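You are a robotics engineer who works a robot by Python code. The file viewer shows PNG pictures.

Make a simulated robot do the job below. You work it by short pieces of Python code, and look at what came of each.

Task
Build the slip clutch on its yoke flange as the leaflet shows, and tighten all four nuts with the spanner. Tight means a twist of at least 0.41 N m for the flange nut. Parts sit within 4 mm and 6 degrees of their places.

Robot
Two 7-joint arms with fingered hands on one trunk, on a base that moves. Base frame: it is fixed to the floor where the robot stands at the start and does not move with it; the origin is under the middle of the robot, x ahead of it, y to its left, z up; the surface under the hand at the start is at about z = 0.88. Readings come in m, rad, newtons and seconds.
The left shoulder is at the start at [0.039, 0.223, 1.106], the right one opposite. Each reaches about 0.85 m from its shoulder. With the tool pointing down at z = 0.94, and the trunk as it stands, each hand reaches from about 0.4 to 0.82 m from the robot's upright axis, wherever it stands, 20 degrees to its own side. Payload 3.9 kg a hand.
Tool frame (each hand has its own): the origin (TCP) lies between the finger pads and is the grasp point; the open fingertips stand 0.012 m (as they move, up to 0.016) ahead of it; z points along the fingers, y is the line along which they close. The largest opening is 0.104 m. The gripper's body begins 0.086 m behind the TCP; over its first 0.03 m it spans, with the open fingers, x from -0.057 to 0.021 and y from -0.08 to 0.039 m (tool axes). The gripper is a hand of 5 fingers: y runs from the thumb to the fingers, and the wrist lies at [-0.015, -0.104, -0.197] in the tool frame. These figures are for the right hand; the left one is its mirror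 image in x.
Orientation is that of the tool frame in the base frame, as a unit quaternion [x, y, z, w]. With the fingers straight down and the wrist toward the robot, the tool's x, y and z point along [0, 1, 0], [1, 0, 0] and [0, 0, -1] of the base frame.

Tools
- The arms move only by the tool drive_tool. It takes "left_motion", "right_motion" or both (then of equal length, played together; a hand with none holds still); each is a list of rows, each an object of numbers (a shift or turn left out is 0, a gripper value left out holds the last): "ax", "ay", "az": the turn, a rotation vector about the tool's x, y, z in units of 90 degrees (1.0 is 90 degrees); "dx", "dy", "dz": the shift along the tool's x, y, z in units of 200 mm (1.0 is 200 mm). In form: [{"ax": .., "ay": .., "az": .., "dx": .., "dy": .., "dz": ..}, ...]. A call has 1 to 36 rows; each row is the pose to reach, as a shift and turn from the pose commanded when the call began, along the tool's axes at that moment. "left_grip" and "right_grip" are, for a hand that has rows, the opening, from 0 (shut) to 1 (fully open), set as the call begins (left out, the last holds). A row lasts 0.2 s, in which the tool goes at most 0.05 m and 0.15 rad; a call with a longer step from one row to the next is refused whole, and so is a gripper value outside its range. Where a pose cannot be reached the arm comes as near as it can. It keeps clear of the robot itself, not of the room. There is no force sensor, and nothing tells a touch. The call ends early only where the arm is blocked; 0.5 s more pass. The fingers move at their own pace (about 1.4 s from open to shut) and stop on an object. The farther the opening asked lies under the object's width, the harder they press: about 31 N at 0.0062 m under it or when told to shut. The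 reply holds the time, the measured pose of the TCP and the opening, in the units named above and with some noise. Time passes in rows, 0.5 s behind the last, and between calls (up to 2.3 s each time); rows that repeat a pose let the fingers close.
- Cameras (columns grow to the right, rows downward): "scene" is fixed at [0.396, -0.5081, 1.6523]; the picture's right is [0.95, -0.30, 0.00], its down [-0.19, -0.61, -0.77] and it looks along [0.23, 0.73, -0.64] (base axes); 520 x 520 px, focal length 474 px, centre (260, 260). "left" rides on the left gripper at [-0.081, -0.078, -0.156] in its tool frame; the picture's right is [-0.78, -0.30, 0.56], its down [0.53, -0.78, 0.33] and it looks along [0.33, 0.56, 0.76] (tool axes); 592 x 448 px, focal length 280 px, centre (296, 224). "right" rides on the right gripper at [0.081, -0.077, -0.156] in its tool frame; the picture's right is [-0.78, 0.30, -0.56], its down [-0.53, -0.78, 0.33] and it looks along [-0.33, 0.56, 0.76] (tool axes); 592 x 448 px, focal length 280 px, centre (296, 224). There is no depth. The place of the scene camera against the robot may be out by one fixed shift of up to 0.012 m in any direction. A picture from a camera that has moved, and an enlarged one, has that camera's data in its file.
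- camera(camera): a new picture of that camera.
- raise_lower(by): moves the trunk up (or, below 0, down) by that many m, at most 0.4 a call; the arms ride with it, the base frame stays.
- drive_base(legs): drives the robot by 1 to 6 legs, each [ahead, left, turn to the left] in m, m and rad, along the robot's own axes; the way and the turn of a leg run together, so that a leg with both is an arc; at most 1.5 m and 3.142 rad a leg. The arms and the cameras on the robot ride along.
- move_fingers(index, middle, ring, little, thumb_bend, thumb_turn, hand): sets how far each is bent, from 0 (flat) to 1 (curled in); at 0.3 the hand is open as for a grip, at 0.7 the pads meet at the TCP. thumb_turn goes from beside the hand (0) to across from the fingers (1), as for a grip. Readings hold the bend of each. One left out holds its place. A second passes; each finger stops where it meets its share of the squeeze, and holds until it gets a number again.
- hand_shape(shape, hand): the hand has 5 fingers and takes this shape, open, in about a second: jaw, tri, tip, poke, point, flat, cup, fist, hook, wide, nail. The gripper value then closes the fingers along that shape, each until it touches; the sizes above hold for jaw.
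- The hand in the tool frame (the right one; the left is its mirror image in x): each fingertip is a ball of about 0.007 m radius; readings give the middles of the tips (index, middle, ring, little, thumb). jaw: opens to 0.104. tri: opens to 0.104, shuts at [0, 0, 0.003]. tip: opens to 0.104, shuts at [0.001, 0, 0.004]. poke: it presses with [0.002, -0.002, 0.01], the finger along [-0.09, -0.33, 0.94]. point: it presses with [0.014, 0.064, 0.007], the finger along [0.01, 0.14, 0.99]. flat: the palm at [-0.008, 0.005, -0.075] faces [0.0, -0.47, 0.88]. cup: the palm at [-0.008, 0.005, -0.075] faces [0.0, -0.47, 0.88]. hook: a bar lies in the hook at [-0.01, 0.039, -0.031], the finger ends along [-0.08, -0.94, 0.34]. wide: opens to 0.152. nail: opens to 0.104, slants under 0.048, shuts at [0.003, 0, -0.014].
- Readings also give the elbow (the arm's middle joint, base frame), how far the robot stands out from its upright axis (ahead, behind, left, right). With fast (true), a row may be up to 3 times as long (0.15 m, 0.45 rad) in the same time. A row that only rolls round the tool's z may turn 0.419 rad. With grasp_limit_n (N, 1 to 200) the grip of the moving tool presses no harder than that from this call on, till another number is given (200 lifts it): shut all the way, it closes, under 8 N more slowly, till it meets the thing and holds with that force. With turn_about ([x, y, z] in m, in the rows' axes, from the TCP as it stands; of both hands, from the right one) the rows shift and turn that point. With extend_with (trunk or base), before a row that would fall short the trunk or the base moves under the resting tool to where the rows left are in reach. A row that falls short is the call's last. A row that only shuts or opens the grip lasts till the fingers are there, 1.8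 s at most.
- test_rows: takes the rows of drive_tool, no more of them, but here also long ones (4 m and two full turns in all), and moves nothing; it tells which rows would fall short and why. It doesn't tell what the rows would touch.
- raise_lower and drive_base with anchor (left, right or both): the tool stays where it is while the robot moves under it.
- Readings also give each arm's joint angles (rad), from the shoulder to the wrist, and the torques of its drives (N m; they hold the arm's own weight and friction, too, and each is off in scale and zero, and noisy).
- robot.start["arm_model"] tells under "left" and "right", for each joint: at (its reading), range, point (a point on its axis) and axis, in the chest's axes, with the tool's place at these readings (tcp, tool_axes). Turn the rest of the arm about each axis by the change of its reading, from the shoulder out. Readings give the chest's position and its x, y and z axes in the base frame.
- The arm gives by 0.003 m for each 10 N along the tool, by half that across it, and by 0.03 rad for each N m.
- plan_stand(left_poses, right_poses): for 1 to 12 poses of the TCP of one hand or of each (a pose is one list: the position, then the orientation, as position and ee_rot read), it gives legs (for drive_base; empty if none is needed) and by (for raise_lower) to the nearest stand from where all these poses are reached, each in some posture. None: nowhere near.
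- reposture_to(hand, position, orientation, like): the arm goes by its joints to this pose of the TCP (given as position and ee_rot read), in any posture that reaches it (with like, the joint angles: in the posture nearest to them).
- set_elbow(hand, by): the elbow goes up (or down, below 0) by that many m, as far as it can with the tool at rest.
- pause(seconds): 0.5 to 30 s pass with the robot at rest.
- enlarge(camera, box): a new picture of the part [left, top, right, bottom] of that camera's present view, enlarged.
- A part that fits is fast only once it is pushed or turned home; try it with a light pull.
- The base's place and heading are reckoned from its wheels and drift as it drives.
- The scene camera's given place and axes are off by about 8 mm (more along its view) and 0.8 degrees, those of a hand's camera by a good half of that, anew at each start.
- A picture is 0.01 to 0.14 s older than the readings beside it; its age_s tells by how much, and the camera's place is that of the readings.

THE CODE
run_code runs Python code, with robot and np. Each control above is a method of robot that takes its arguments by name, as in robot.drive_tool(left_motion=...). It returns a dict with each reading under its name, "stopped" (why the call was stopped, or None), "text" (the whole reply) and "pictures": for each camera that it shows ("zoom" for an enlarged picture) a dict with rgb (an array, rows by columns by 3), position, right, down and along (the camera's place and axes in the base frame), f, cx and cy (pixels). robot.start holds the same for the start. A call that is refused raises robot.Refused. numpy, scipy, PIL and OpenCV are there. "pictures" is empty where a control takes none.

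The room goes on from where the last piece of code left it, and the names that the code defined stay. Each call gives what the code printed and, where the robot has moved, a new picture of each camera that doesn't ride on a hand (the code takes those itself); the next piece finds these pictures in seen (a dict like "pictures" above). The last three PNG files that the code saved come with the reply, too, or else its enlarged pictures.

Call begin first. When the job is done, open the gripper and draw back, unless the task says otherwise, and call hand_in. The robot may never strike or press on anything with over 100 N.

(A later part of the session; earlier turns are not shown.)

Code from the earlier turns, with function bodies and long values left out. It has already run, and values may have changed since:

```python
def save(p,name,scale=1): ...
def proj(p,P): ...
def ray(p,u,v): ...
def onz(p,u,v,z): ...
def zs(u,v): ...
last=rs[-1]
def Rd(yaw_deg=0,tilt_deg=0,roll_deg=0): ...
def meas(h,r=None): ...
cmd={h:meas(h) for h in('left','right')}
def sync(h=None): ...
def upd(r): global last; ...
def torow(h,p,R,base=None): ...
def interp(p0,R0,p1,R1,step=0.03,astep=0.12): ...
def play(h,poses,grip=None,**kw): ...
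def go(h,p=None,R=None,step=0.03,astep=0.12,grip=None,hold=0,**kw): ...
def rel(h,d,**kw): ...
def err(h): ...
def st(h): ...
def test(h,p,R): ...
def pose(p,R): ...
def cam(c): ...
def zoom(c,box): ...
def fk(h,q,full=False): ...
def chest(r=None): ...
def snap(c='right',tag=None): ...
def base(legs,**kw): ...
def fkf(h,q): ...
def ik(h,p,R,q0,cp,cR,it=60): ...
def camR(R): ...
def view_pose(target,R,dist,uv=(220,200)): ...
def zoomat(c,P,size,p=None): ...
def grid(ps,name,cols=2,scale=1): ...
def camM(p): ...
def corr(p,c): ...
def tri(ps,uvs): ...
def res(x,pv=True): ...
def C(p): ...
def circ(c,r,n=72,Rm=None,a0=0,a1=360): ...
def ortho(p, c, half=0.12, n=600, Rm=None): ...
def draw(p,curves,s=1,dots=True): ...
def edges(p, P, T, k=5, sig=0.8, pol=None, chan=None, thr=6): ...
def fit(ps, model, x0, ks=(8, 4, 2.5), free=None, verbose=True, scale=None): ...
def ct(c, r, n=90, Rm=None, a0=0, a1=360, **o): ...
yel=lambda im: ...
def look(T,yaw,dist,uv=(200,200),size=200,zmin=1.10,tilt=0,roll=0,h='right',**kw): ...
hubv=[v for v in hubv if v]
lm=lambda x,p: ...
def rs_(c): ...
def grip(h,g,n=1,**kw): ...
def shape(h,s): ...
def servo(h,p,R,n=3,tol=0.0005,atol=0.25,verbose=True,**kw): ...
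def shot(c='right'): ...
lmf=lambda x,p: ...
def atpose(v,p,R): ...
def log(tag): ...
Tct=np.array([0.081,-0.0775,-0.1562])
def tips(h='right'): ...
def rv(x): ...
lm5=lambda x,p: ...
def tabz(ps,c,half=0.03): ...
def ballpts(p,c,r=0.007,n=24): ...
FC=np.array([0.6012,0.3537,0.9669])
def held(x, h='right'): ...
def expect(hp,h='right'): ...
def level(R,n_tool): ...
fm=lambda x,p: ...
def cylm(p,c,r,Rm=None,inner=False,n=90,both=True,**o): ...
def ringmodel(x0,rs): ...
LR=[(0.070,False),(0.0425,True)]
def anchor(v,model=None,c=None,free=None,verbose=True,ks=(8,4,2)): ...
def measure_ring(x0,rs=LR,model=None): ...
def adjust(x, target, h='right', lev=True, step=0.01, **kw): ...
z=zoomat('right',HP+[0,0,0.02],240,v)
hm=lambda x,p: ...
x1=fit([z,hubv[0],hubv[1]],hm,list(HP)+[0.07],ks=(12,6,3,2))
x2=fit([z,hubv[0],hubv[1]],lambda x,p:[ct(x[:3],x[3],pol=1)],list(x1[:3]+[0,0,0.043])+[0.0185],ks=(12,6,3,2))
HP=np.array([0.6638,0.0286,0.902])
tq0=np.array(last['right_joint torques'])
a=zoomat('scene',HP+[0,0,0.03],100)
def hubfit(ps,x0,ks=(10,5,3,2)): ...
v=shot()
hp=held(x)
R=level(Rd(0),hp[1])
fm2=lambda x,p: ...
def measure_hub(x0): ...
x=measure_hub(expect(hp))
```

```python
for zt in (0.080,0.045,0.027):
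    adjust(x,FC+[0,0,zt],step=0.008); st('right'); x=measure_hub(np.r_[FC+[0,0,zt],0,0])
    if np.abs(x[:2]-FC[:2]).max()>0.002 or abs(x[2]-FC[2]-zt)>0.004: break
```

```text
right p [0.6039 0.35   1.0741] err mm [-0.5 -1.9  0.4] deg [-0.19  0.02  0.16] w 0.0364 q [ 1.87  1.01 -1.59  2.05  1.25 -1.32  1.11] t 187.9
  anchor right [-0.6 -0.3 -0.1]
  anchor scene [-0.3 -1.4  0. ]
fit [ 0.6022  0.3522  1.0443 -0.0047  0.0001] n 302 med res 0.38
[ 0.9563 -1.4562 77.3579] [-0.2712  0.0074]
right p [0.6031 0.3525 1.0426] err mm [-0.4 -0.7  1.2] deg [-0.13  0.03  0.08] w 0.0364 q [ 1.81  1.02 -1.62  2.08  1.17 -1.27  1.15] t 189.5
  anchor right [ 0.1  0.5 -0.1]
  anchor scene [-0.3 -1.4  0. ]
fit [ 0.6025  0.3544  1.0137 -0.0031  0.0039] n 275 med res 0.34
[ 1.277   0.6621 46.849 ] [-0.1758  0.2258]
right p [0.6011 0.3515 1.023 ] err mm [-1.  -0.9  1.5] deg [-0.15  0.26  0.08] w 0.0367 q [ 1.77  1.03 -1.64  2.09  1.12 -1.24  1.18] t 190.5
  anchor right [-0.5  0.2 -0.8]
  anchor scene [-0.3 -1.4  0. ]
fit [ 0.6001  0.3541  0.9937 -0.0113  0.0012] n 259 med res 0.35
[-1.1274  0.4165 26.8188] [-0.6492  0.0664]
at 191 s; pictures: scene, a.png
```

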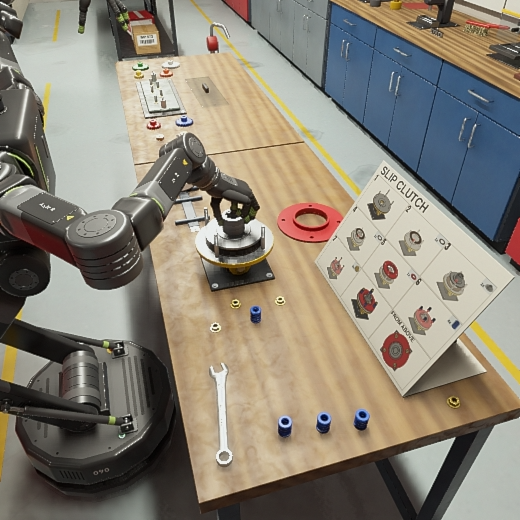

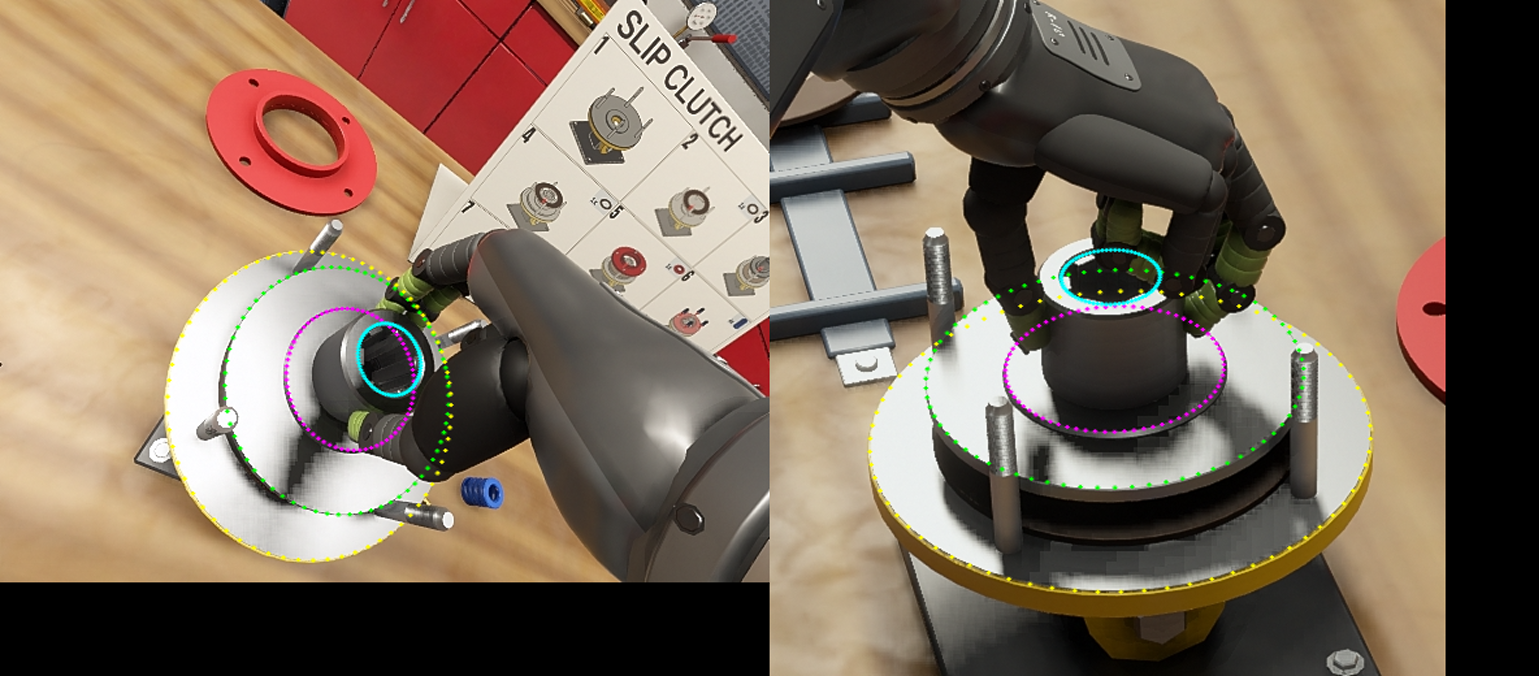

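```python
rel('right',[0.0006,-0.0002,-0.018],step=0.003,hold=1); st('right'); x=measure_hub(np.r_[FC+[0,0,0.011],0,0]); print(last['right_joint torques'])
```

```text
right p [0.6019 0.3518 1.0081] err mm [-0.8 -0.4  4.6] deg [-0.15 -0.07 -0.01] w 0.0357 q [ 1.69  1.03 -1.64  2.09  1.05 -1.21  1.19] t 192.4
  anchor right [-0.6 -1.2 -0.8]
  anchor scene [-0.3 -1.4  0. ]
fit [ 0.6013  0.3552  0.9778  0.0134 -0.0021] n 243 med res 0.33
[ 0.1488  1.4908 10.9086] [ 0.7683 -0.1224]
[14.63, -0.1, 10.26, -0.61, -0.58, 1.09, 0.37]
at 192 s; pictures: scene, a.png
```

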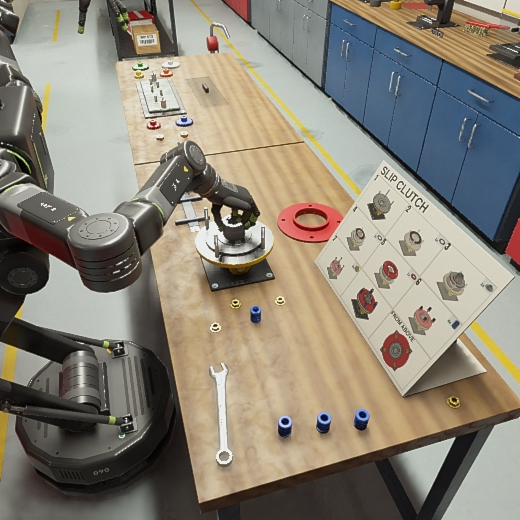

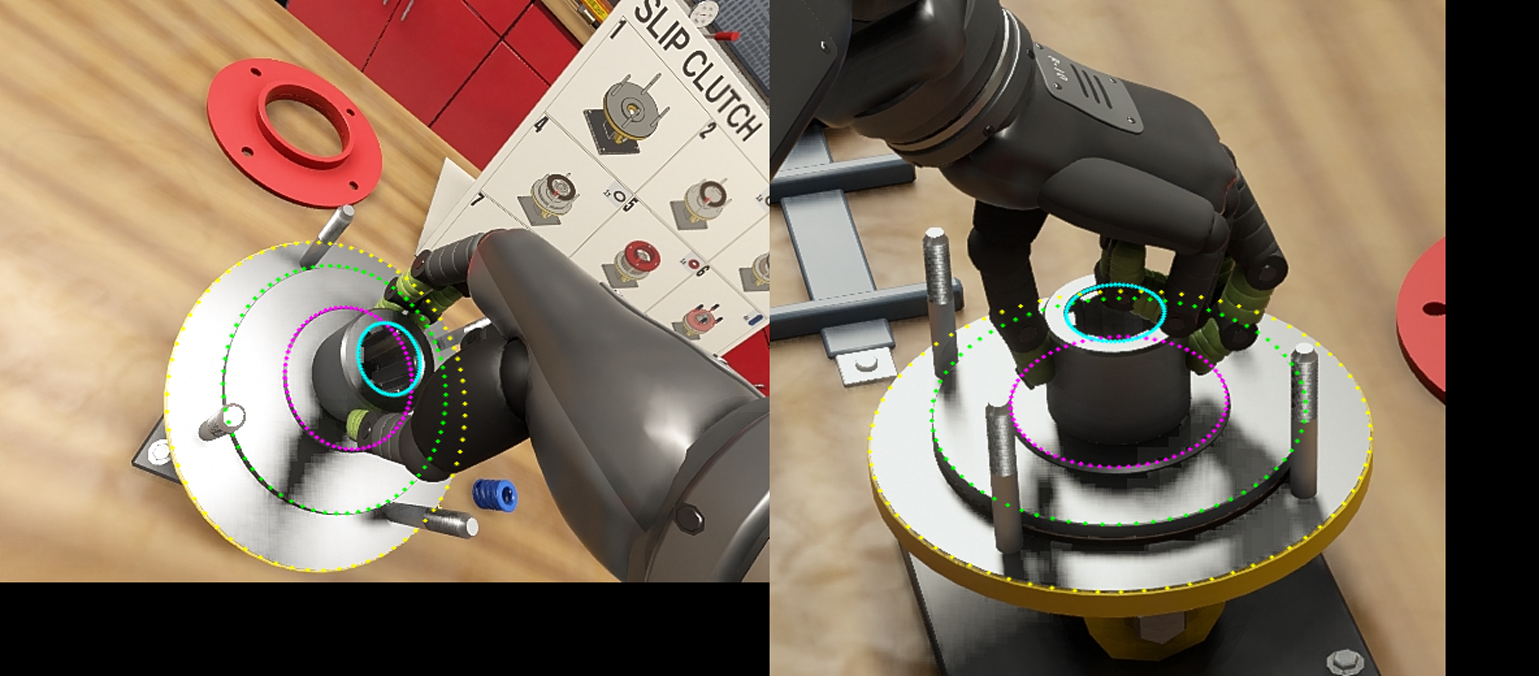

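```python
grip('right',0.72,n=2); rel('right',[0,0,0.08],step=0.015); st('right')
x=measure_hub(np.r_[FC+[0,0,0.011],0,0]); a=zoomat('scene',FC+[0,0,0.02],80)
go('right',[0.55,0.55,1.10],Rd(10)); shape('right','wide')
LP=np.array([0.5272,0.7942,0.898])
go('right',[LP[0],LP[1],1.0],Rd(10)); st('right')
v=shot(); x=fit([v],lmf,LP,ks=(6,3,2))
grid([a,draw(v,[circ(x[:3],0.07)])],'b.png',2,1.3)
```

```text
right p [0.6014 0.3508 1.082 ] err mm [-1.3 -1.4 -1.5] deg [-0.07  0.02 -0.01] w 0.0735 q [ 1.81  1.01 -1.53  2.05  1.23 -1.34  1.1 ] t 196.4
  anchor right [-0.1  0.1 -0.9]
  anchor scene [-0.3 -1.5  0. ]
fit [ 0.6013  0.3548  0.9774 -0.0016  0.0033] n 267 med res 0.31
[ 0.102   1.0984 10.5292] [-0.0888  0.1872]
right p [0.5276 0.7935 0.998 ] err mm [ 0.4 -0.7 -2. ] deg [-0.16 -0.01 -0.02] w 0.1521 q [ 1.68 -0.31 -1.62  1.42  1.01 -1.51  1.58] t 201.9
fit [0.5286 0.7953 0.8984] n 167 med res 0.25
at 202 s; pictures: scene, a.png, b.png
```

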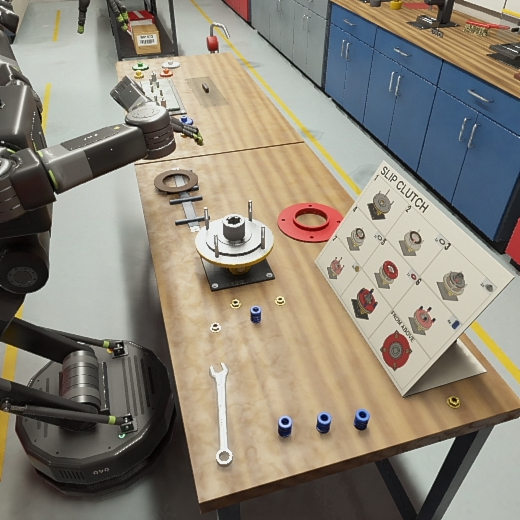

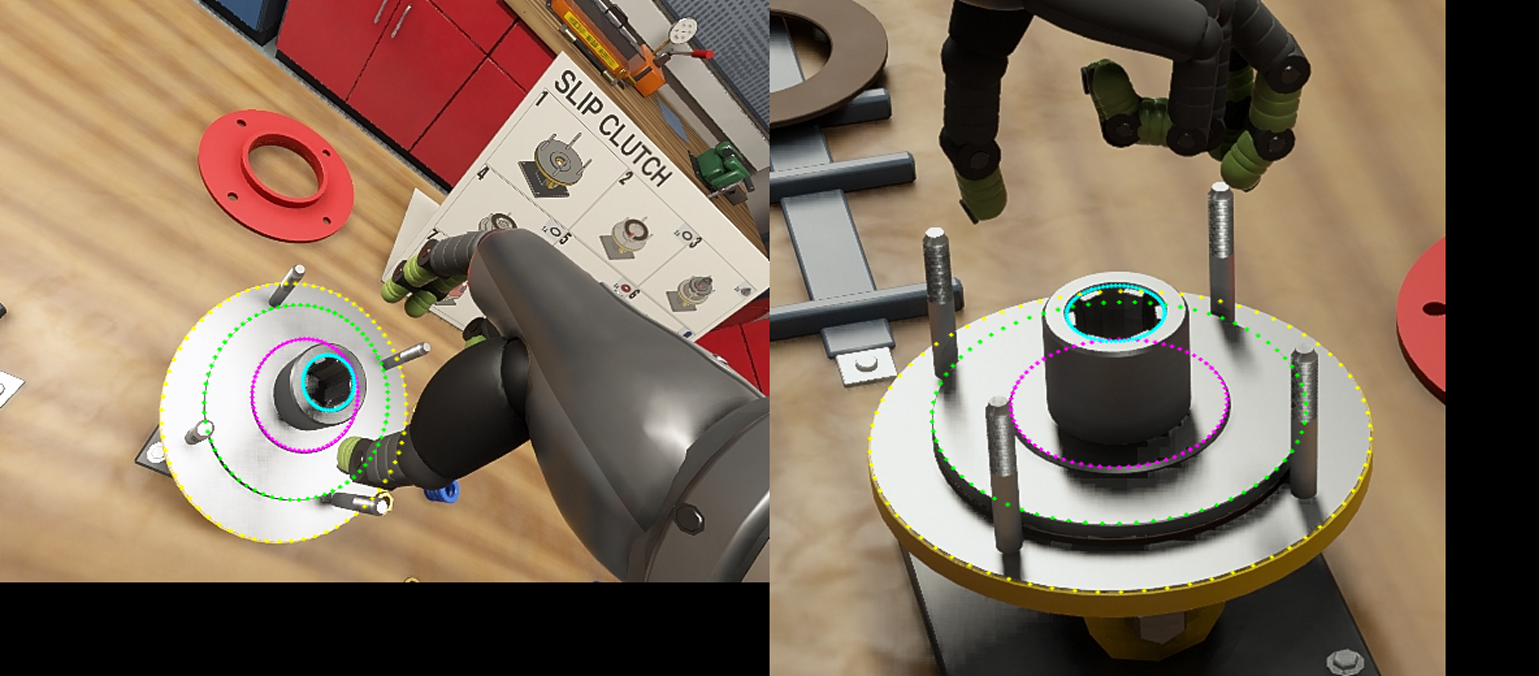

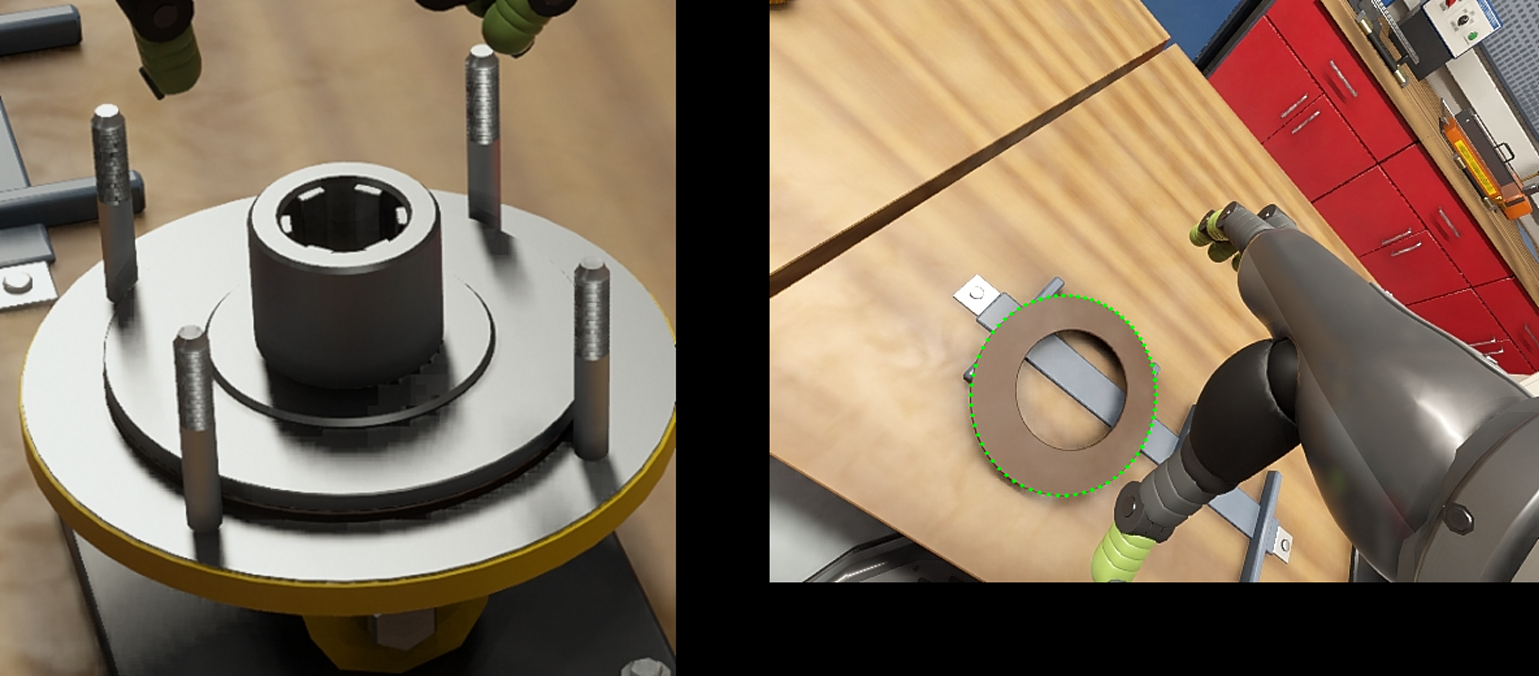

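```python
LP=np.array([0.528,0.7948,0.898]); R=Rd(10); tgt=LP+R[:,0]*0.002
go('right',[tgt[0],tgt[1],0.915],R,step=0.02); st('right'); e1=err('right')[0]
v=shot(); x=fit([v],lmf,LP,ks=(5,3,2))
go('right',[tgt[0],tgt[1],0.890],R,step=0.008); st('right'); e2=err('right')[0]
v=shot(); x=fit([v],lmf,LP,ks=(5,3,2)); print(x-meas('right')[0], x-(v['position']-cmd['right'][1]@Tct))
print(tips())
grid([draw(v,[circ(x,0.07),tips()]),zoomat('scene',LP+[0,0,0.01],80)],'a.png',2,1.3)
```

```text
right p [0.527  0.7973 0.9156] err mm [-0.7  0.5  0.6] deg [-0.16 -0.01 -0.02] w 0.1521 q [ 1.39 -0.31 -1.62  1.37  0.73 -1.52  1.54] t 203.4
fit [0.5281 0.7939 0.8984] n 140 med res 0.24
right p [0.5272 0.7965 0.8889] err mm [-0.5 -0.3 -1.1] deg [-0.16 -0.01 -0.02] w 0.1521 q [ 1.31 -0.31 -1.62  1.36  0.64 -1.51  1.52] t 204.8
fit [0.5275 0.7955 0.8964] n 122 med res 0.24
[ 0.0003 -0.001   0.0075] [ 0.001  -0.0011  0.0083]
[[0.6064 0.8171 0.9038]
 [0.6099 0.7995 0.901 ]
 [0.6148 0.7844 0.9054]
 [0.6121 0.765  0.9269]
 [0.4442 0.7818 0.9039]]
at 205 s; pictures: scene, a.png
```

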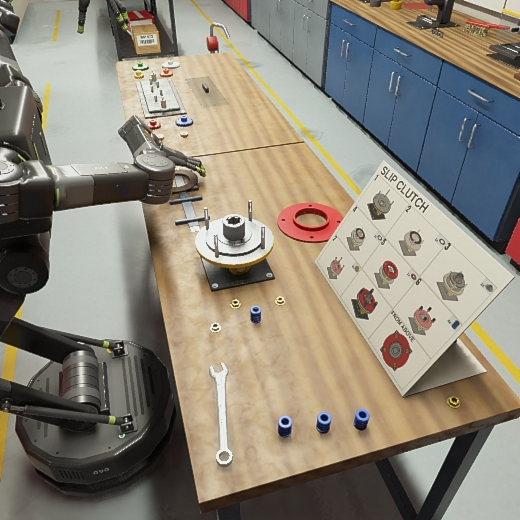

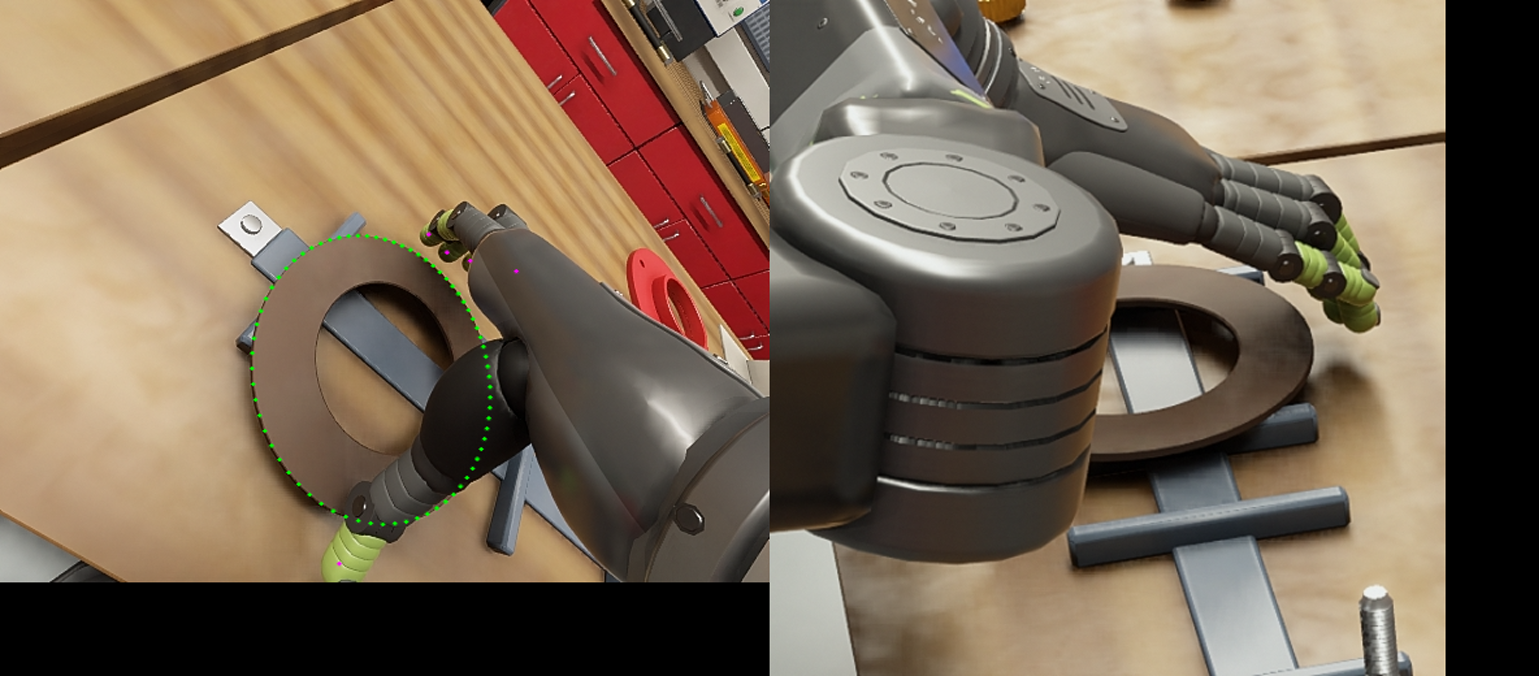

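```python
rel('right',[0,0.0005,-0.0055],step=0.003); st('right')
for g in (0.94,0.885):
    grip('right',g,n=2,grasp_limit_n=10); st('right'); print(tips()[[0,1,2,4]])
    v=shot(); x=fit([v],ringmodel(np.r_[LP,0,0],LR),np.r_[LP,0,0],ks=(8,5,3,2)); print(held(x))
grid([draw(v,[circ(x[:3],0.07,Rm=rv(x)),tips()]),zoomat('right',tips()[4],120),zoomat('right',tips()[0],120),zoomat('scene',LP+[0,0,0.01],80)],'a.png',2,1.1)
```

```text
right p [0.5285 0.796  0.8855] err mm [ 0.8 -1.3  1. ] deg [-0.16 -0.01 -0.02] w 0.1521 q [ 1.3  -0.31 -1.62  1.35  0.64 -1.51  1.52] t 205.6
right p [0.5287 0.7961 0.8866] err mm [ 1.  -1.2  2.1] deg [-0.16 -0.01 -0.02] w 0.1427 q [ 1.3  -0.31 -1.62  1.35  0.64 -1.51  1.52] t 207.4
[[0.6028 0.816  0.8966]
 [0.608  0.7988 0.8971]
 [0.6058 0.7828 0.8944]
 [0.4526 0.7826 0.8958]]
fit [0.5305 0.7957 0.898  0.0048 0.0036] n 117 med res 0.24
(array([-0.0007,  0.0017, -0.0114]), array([-0.0081,  0.0024, -1.    ]))
right p [0.5285 0.7962 0.8869] err mm [ 0.8 -1.1  2.4] deg [-0.07 -0.09 -0.02] w 0.1377 q [ 1.3  -0.31 -1.62  1.35  0.64 -1.51  1.52] t 208.3
[[0.6032 0.8157 0.8961]
 [0.6049 0.7989 0.8949]
 [0.6038 0.7821 0.8943]
 [0.454  0.7823 0.8948]]
fit [0.5284 0.7956 0.898  0.0035 0.0032] n 119 med res 0.26
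(array([-0.0006, -0.0002, -0.0111]), array([-0.0056,  0.0038, -1.    ]))
at 208 s; pictures: scene, a.png
```

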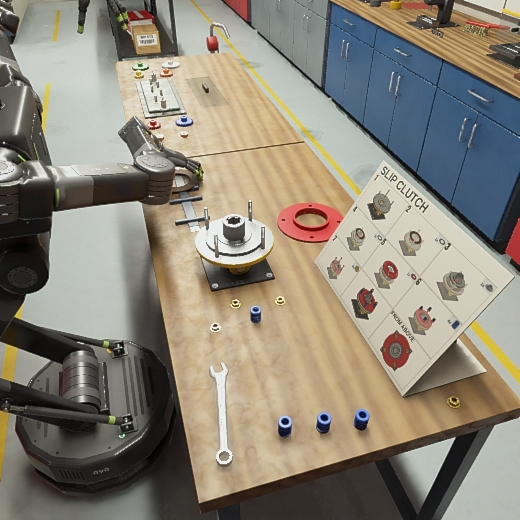

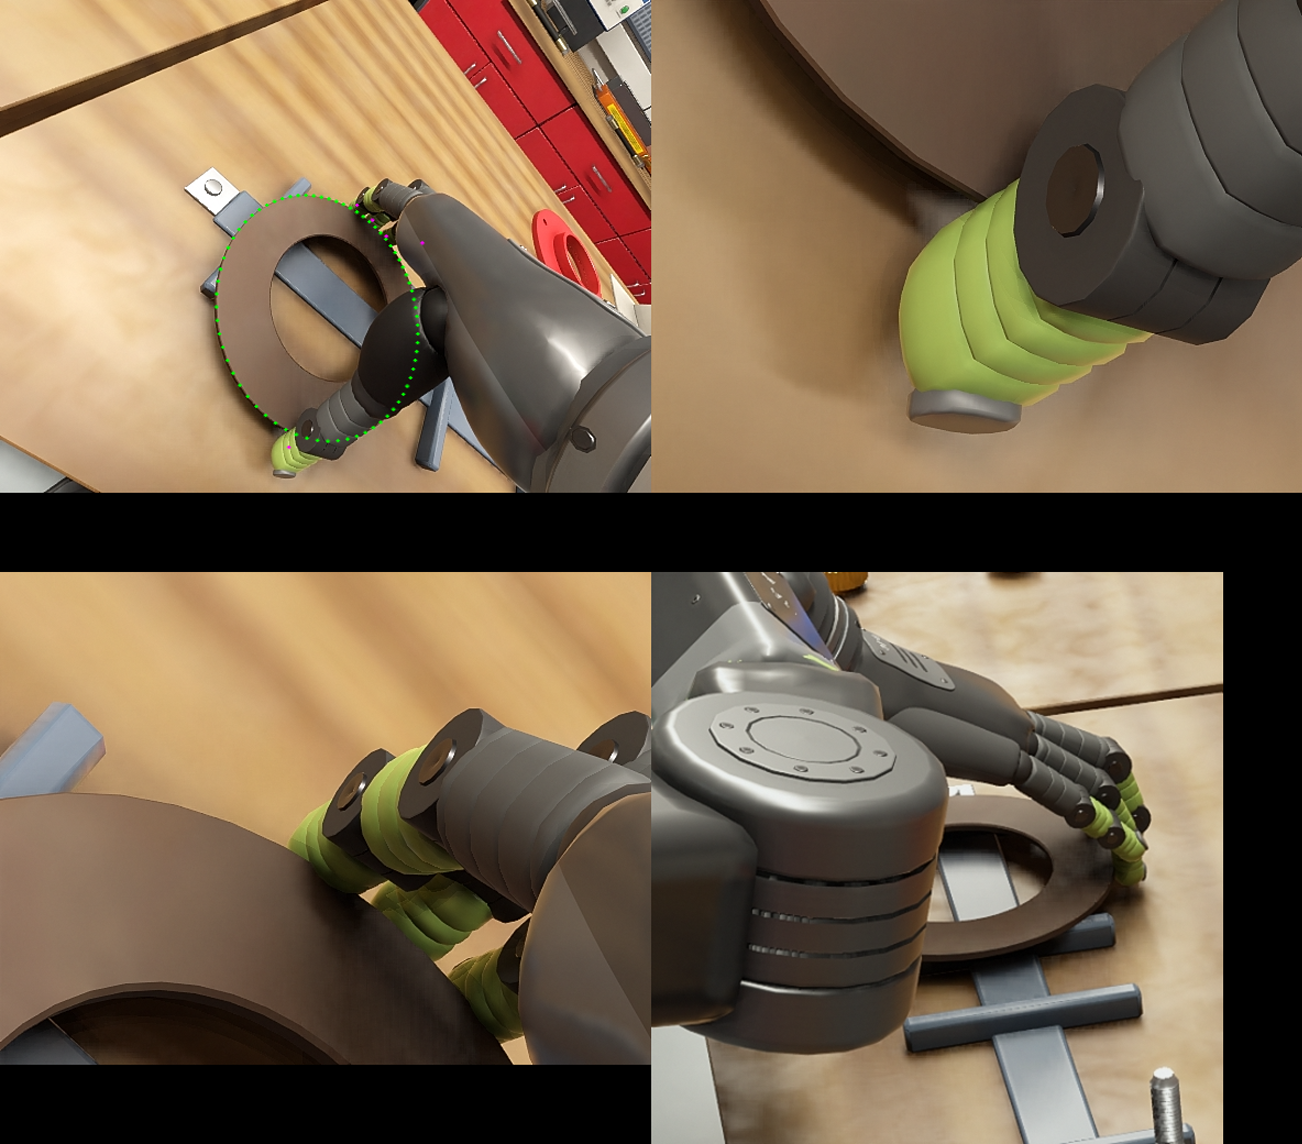

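```python
hp=held(x)
def chk():
    global hp,x,v
    st('right'); v=shot(); x0=expect(hp); x=fit([v],ringmodel(x0,LR),x0,ks=(8,5,3,2),verbose=False); hp=held(x); print(x,hp); print(np.array(last['right_fingertips'])[[0,1,2,4]].ravel())
rel('right',[0,0,0.009],step=0.003); chk()
upd(robot.pause(seconds=3)); chk()
upd(robot.pause(seconds=3)); chk()
grid([draw(v,[circ(x[:3],0.07,Rm=rv(x)),tips()]),zoomat('right',tips()[4],120)],'a.png',2,1.1)
```

```text
right p [0.5267 0.797  0.8953] err mm [-1.  -0.3  1.8] deg [-0.09  0.07 -0.02] w 0.1339 q [ 1.31 -0.31 -1.61  1.36  0.65 -1.52  1.52] t 209.5
[ 0.5252  0.7956  0.9004  0.0041 -0.0552] (array([-0.0011, -0.0017, -0.0051]), array([ 0.0042, -0.0566, -0.9984]))
[ 0.0059  0.0741 -0.0072 -0.0111  0.0741 -0.006  -0.0263  0.0695 -0.0057 -0.0011 -0.0734 -0.0067]
right p [0.5263 0.797  0.8952] err mm [-1.4 -0.3  1.7] deg [-0.09  0.07 -0.02] w 0.1329 q [ 1.31 -0.31 -1.61  1.36  0.65 -1.52  1.52] t 212.5
[ 0.5253  0.7961  0.9005  0.0069 -0.0551] (array([-0.0007, -0.0012, -0.0053]), array([ 0.0015, -0.0569, -0.9984]))
[ 0.0059  0.0741 -0.0072 -0.0112  0.0743 -0.0065 -0.0265  0.0703 -0.0055  0.0001 -0.0729 -0.0074]
right p [0.5264 0.797  0.8952] err mm [-1.3 -0.3  1.7] deg [-0.09  0.07 -0.02] w 0.1329 q [ 1.31 -0.31 -1.61  1.36  0.65 -1.52  1.52] t 215.5
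[ 0.5254  0.7961  0.9004  0.0072 -0.0578] (array([-0.0007, -0.0011, -0.0052]), array([ 0.0016, -0.0596, -0.9982]))
[ 0.0059  0.0741 -0.0072 -0.0112  0.0743 -0.0065 -0.0265  0.0703 -0.0055  0.0001 -0.0729 -0.0074]
at 215 s; pictures: scene, a.png
```

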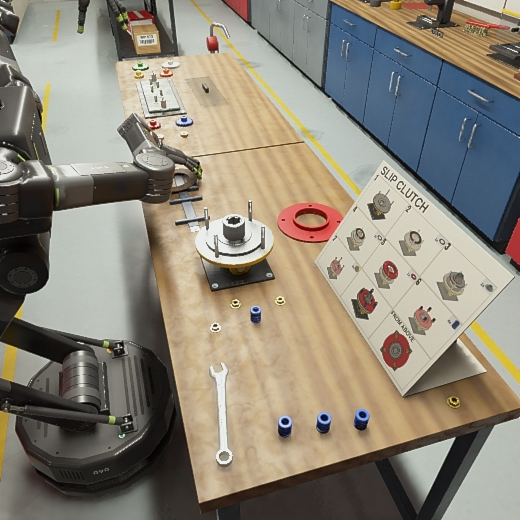

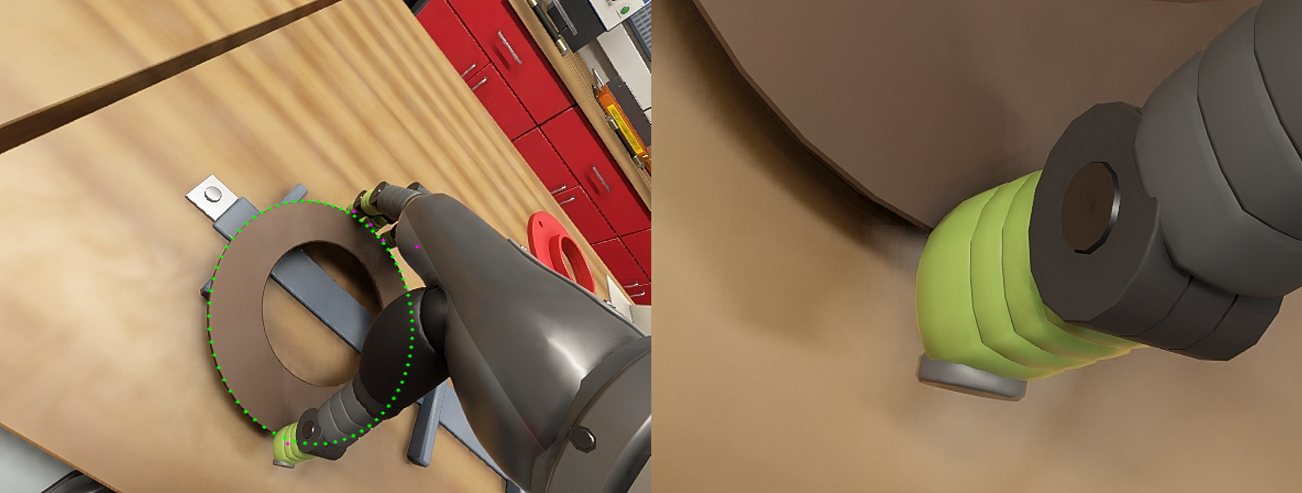

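```python
rel('right',[0,0,-0.003],step=0.003); grip('right',1,n=2); rel('right',[0,0,0.08],step=0.02)
v=shot(); x=fit([v],lm5,np.r_[LP,0,0],ks=(8,5,3,2))
go('right',[0.52,0.55,1.12],Rd(0)); go('right',[0.52,0.12,1.15],Rd(0))
def mf(h='right',**k): return upd(robot.move_fingers(hand=h,**k))
ims=[]
for f,t in [(0,0),(0.08,0.1),(0.15,0.2),(0.22,0.3),(0.35,0.85),(0.45,1.0)]:
    mf(index=f,middle=f,ring=f,little=f,thumb_bend=t,thumb_turn=1); tp=np.array(last['right_fingertips'])*1000
    print(f,t,'idx',tp[0],'mid',tp[1],'ring',tp[2],'lit',tp[3],'th',tp[4],last['right_bend'])
    ims.append(zoomat('scene',meas('right')[0]+[0.01,0,0.04],150))
grid(ims,'a.png',3,1)
```

```text
fit [0.5277 0.7962 0.899  0.002  0.0152] n 165 med res 0.24
0 0 idx [ 11.7  90.4 -20.1] mid [-11.1  80.8  -7. ] ring [-31.   87.3 -15.7] lit [-53.2  75.6 -36.6] th [  2.2 -77.6  -7.4] [0.06, 0.17, 0.1, 0.0, 0.01, 0.94]
0.08 0.1 idx [ 10.3  82.8 -12.4] mid [-10.7  83.6  -5.3] ring [-31.5  86.5 -14. ] lit [-50.5  72.1 -31.3] th [  0.4 -74.7  -6.3] [0.13, 0.16, 0.1, 0.07, 0.12, 0.98]
0.15 0.2 idx [ 8.9 79.8 -8.2] mid [-11.2  83.9  -2.9] ring [-29.5  79.8  -9.2] lit [-47.8  67.8 -28. ] th [ -0.7 -68.1  -1.8] [0.14, 0.15, 0.15, 0.14, 0.21, 0.98]
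0.22 0.3 idx [ 7.  68.1 -2.3] mid [-11.1  73.    1.3] ring [-29.1  71.5  -4.9] lit [-44.9  62.8 -23.4] th [  0.4 -57.9   2.5] [0.22, 0.22, 0.22, 0.22, 0.33, 0.97]
0.35 0.85 idx [ 6.1 60.2  2.2] mid [-11.3  54.8   4.5] ring [-27.6  57.3  -0.2] lit [-44.4  55.3 -18.9] th [-0.1 -8.1  4.1] [0.29, 0.33, 0.32, 0.34, 0.71, 1.0]
0.45 1.0 idx [ 6.7 48.2  4.6] mid [-10.7  38.8   3.9] ring [-28.8  41.1   0. ] lit [-44.2  47.1 -13.7] th [ 11.5  29.3 -21.7] [0.38, 0.45, 0.44, 0.41, 1.0, 0.71]
at 233 s; pictures: scene, a.png
```

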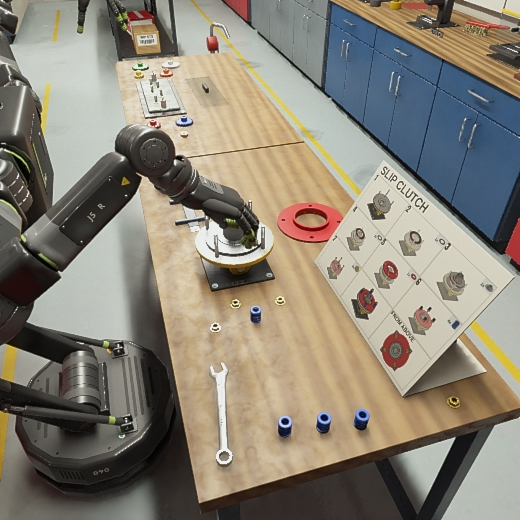

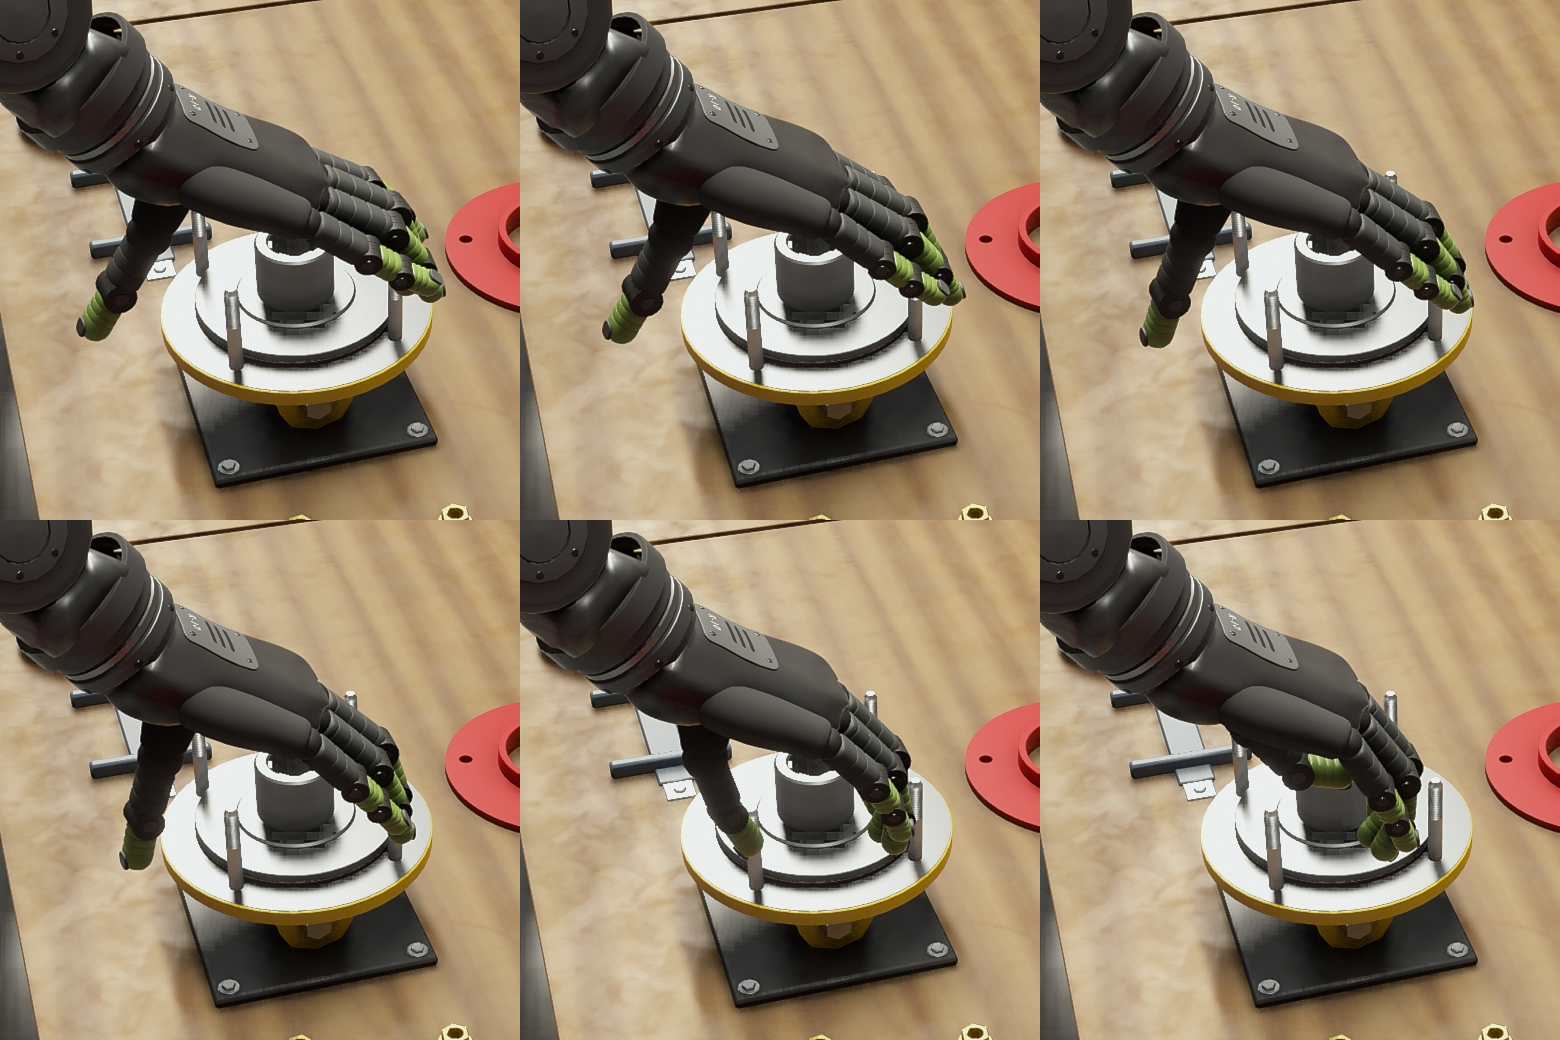

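```python
shape('right','tip'); grip('right',1); ims=[]
for t in [0.7,0.7,0.78,0.82,0.86,0.9,0.94]:
    mf(thumb_bend=t); upd(robot.pause(seconds=0.5)); tp=np.array(last['right_fingertips'])*1000
    print(t,'idx',tp[0],'mid',tp[1],'th',tp[4],last['right_bend'])
    if t in (0.82,0.9): ims.append(zoomat('scene',meas('right')[0]+[0.02,0,0.03],100)); ims.append(zoomat('right',meas('right')[0]+[0.03,0,0.01],200))
grid(ims,'a.png',2,1.1)
```

```text
0.7 idx [-0.3 57.5  3.2] mid [ -9.   -3.6 -46.7] th [  5.2 -15.8   5.5] [0.31, 0.93, 0.95, 0.96, 0.74, 0.99]
0.7 idx [-0.3 57.5  3.2] mid [ -9.   -3.6 -46.7] th [  5.2 -15.8   5.5] [0.31, 0.93, 0.95, 0.96, 0.75, 0.99]
0.78 idx [-0.3 57.5  3.2] mid [ -9.   -3.6 -46.7] th [ 8.   6.6 -2.9] [0.31, 0.93, 0.95, 0.96, 0.81, 0.95]
0.82 idx [-0.3 57.5  3.2] mid [ -9.   -3.6 -46.7] th [ 7.8  4.2 -1.2] [0.31, 0.93, 0.95, 0.96, 0.88, 0.94]
0.86 idx [-0.3 57.5  3.2] mid [ -9.   -3.6 -46.7] th [ 8.9 12.1 -6. ] [0.31, 0.93, 0.95, 0.96, 0.89, 0.94]
0.9 idx [-0.3 57.5  3.2] mid [ -9.   -3.6 -46.7] th [ 9.6 15.6 -7.4] [0.31, 0.93, 0.95, 0.96, 0.93, 0.94]
0.94 idx [-0.3 57.5  3.2] mid [ -9.   -3.6 -46.7] th [  9.5  20.7 -10.4] [0.31, 0.93, 0.95, 0.96, 0.97, 0.94]
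at 247 s; pictures: scene, a.png
```

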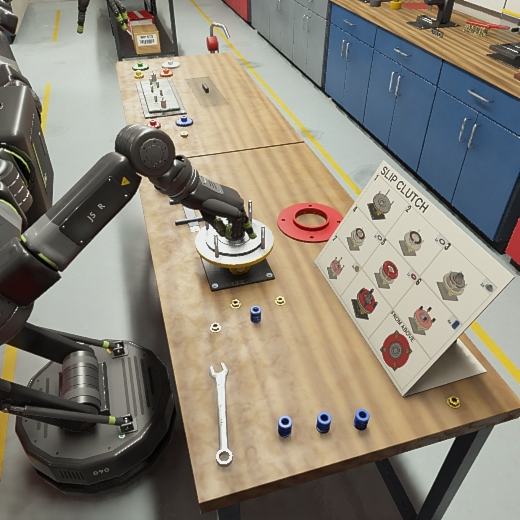

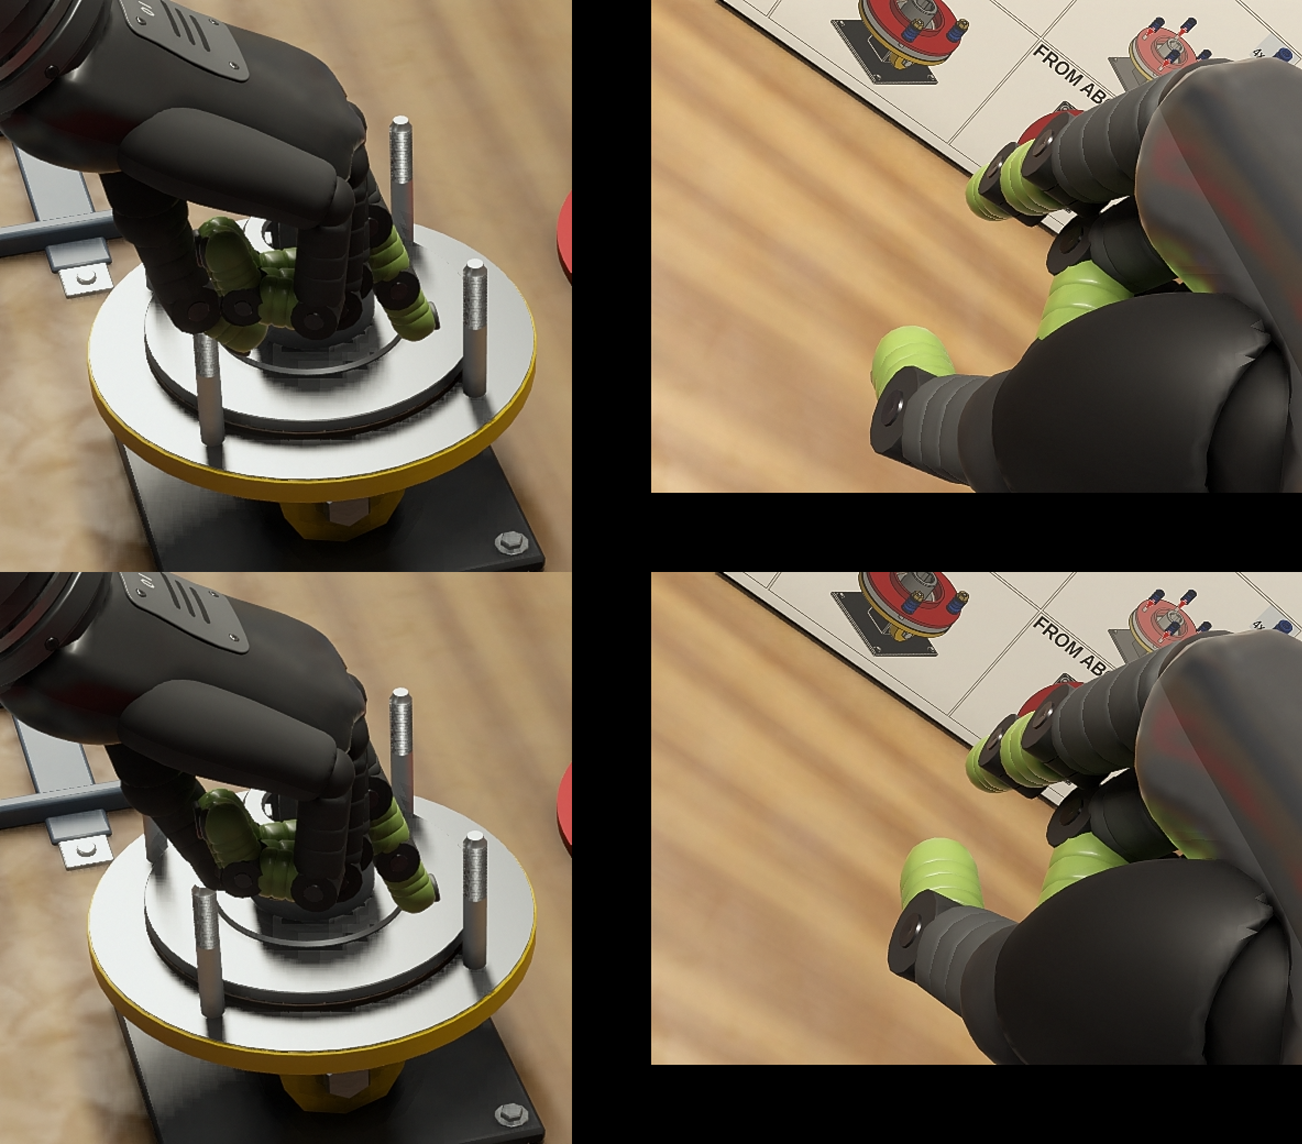

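```python
ims=[]
mf(thumb_bend=0.78); mf(thumb_bend=0.78)
for f in [0.3,0.35,0.4,0.45,0.5,0.55]:
    mf(index=f); upd(robot.pause(seconds=0.5)); tp=np.array(last['right_fingertips'])*1000
    print(f,'idx',tp[0],'mid',tp[1],'th',tp[4],last['right_bend'])
    if f in (0.35,0.45,0.55):
        z=zoomat('right',meas('right')[0]+[0.03,0,0.02],200); p,R=meas('right')
        # side view rectified on the plane x_tool=7mm
        Rm=np.array([-R[:,2],-R[:,1],R[:,0]]).T
        ims.append(ortho(z,p+R@np.array([0.007,0.025,-0.025]),0.05,450,Rm))
        z=zoomat('scene',meas('right')[0]+[0.02,0,0.03],100); ims.append(ortho(z,p+R@np.array([0.007,0.025,-0.025]),0.05,450,Rm))
grid(ims[0::2]+ims[1::2],'a.png',3,1.1)
```

```text
0.3 idx [ 6.1 55.1  4.2] mid [ -9.   -3.6 -46.7] th [ 8.6  5.6 -4.7] [0.32, 0.93, 0.95, 0.96, 0.82, 0.94]
0.35 idx [ 6.5 61.   2.3] mid [ -9.   -3.6 -46.7] th [ 8.3  4.5 -4.3] [0.28, 0.93, 0.95, 0.96, 0.82, 0.94]
0.4 idx [ 6.7 62.   2.6] mid [ -9.   -3.6 -46.7] th [ 7.6  5.1 -4.3] [0.28, 0.93, 0.95, 0.96, 0.81, 0.94]
0.45 idx [ 7.  59.8  1.8] mid [ -9.   -3.6 -46.7] th [ 8.7  4.5 -3.8] [0.29, 0.93, 0.95, 0.96, 0.81, 0.94]
0.5 idx [ 5.8 50.7  6.1] mid [ -9.   -3.6 -46.7] th [ 8.  6. -5.] [0.35, 0.93, 0.95, 0.96, 0.75, 0.97]
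0.55 idx [ 7.  39.5  7.2] mid [ -9.   -3.6 -46.7] th [ 7.6  8.4 -3.6] [0.43, 0.93, 0.95, 0.96, 0.81, 0.99]
at 259 s; pictures: scene, a.png
```

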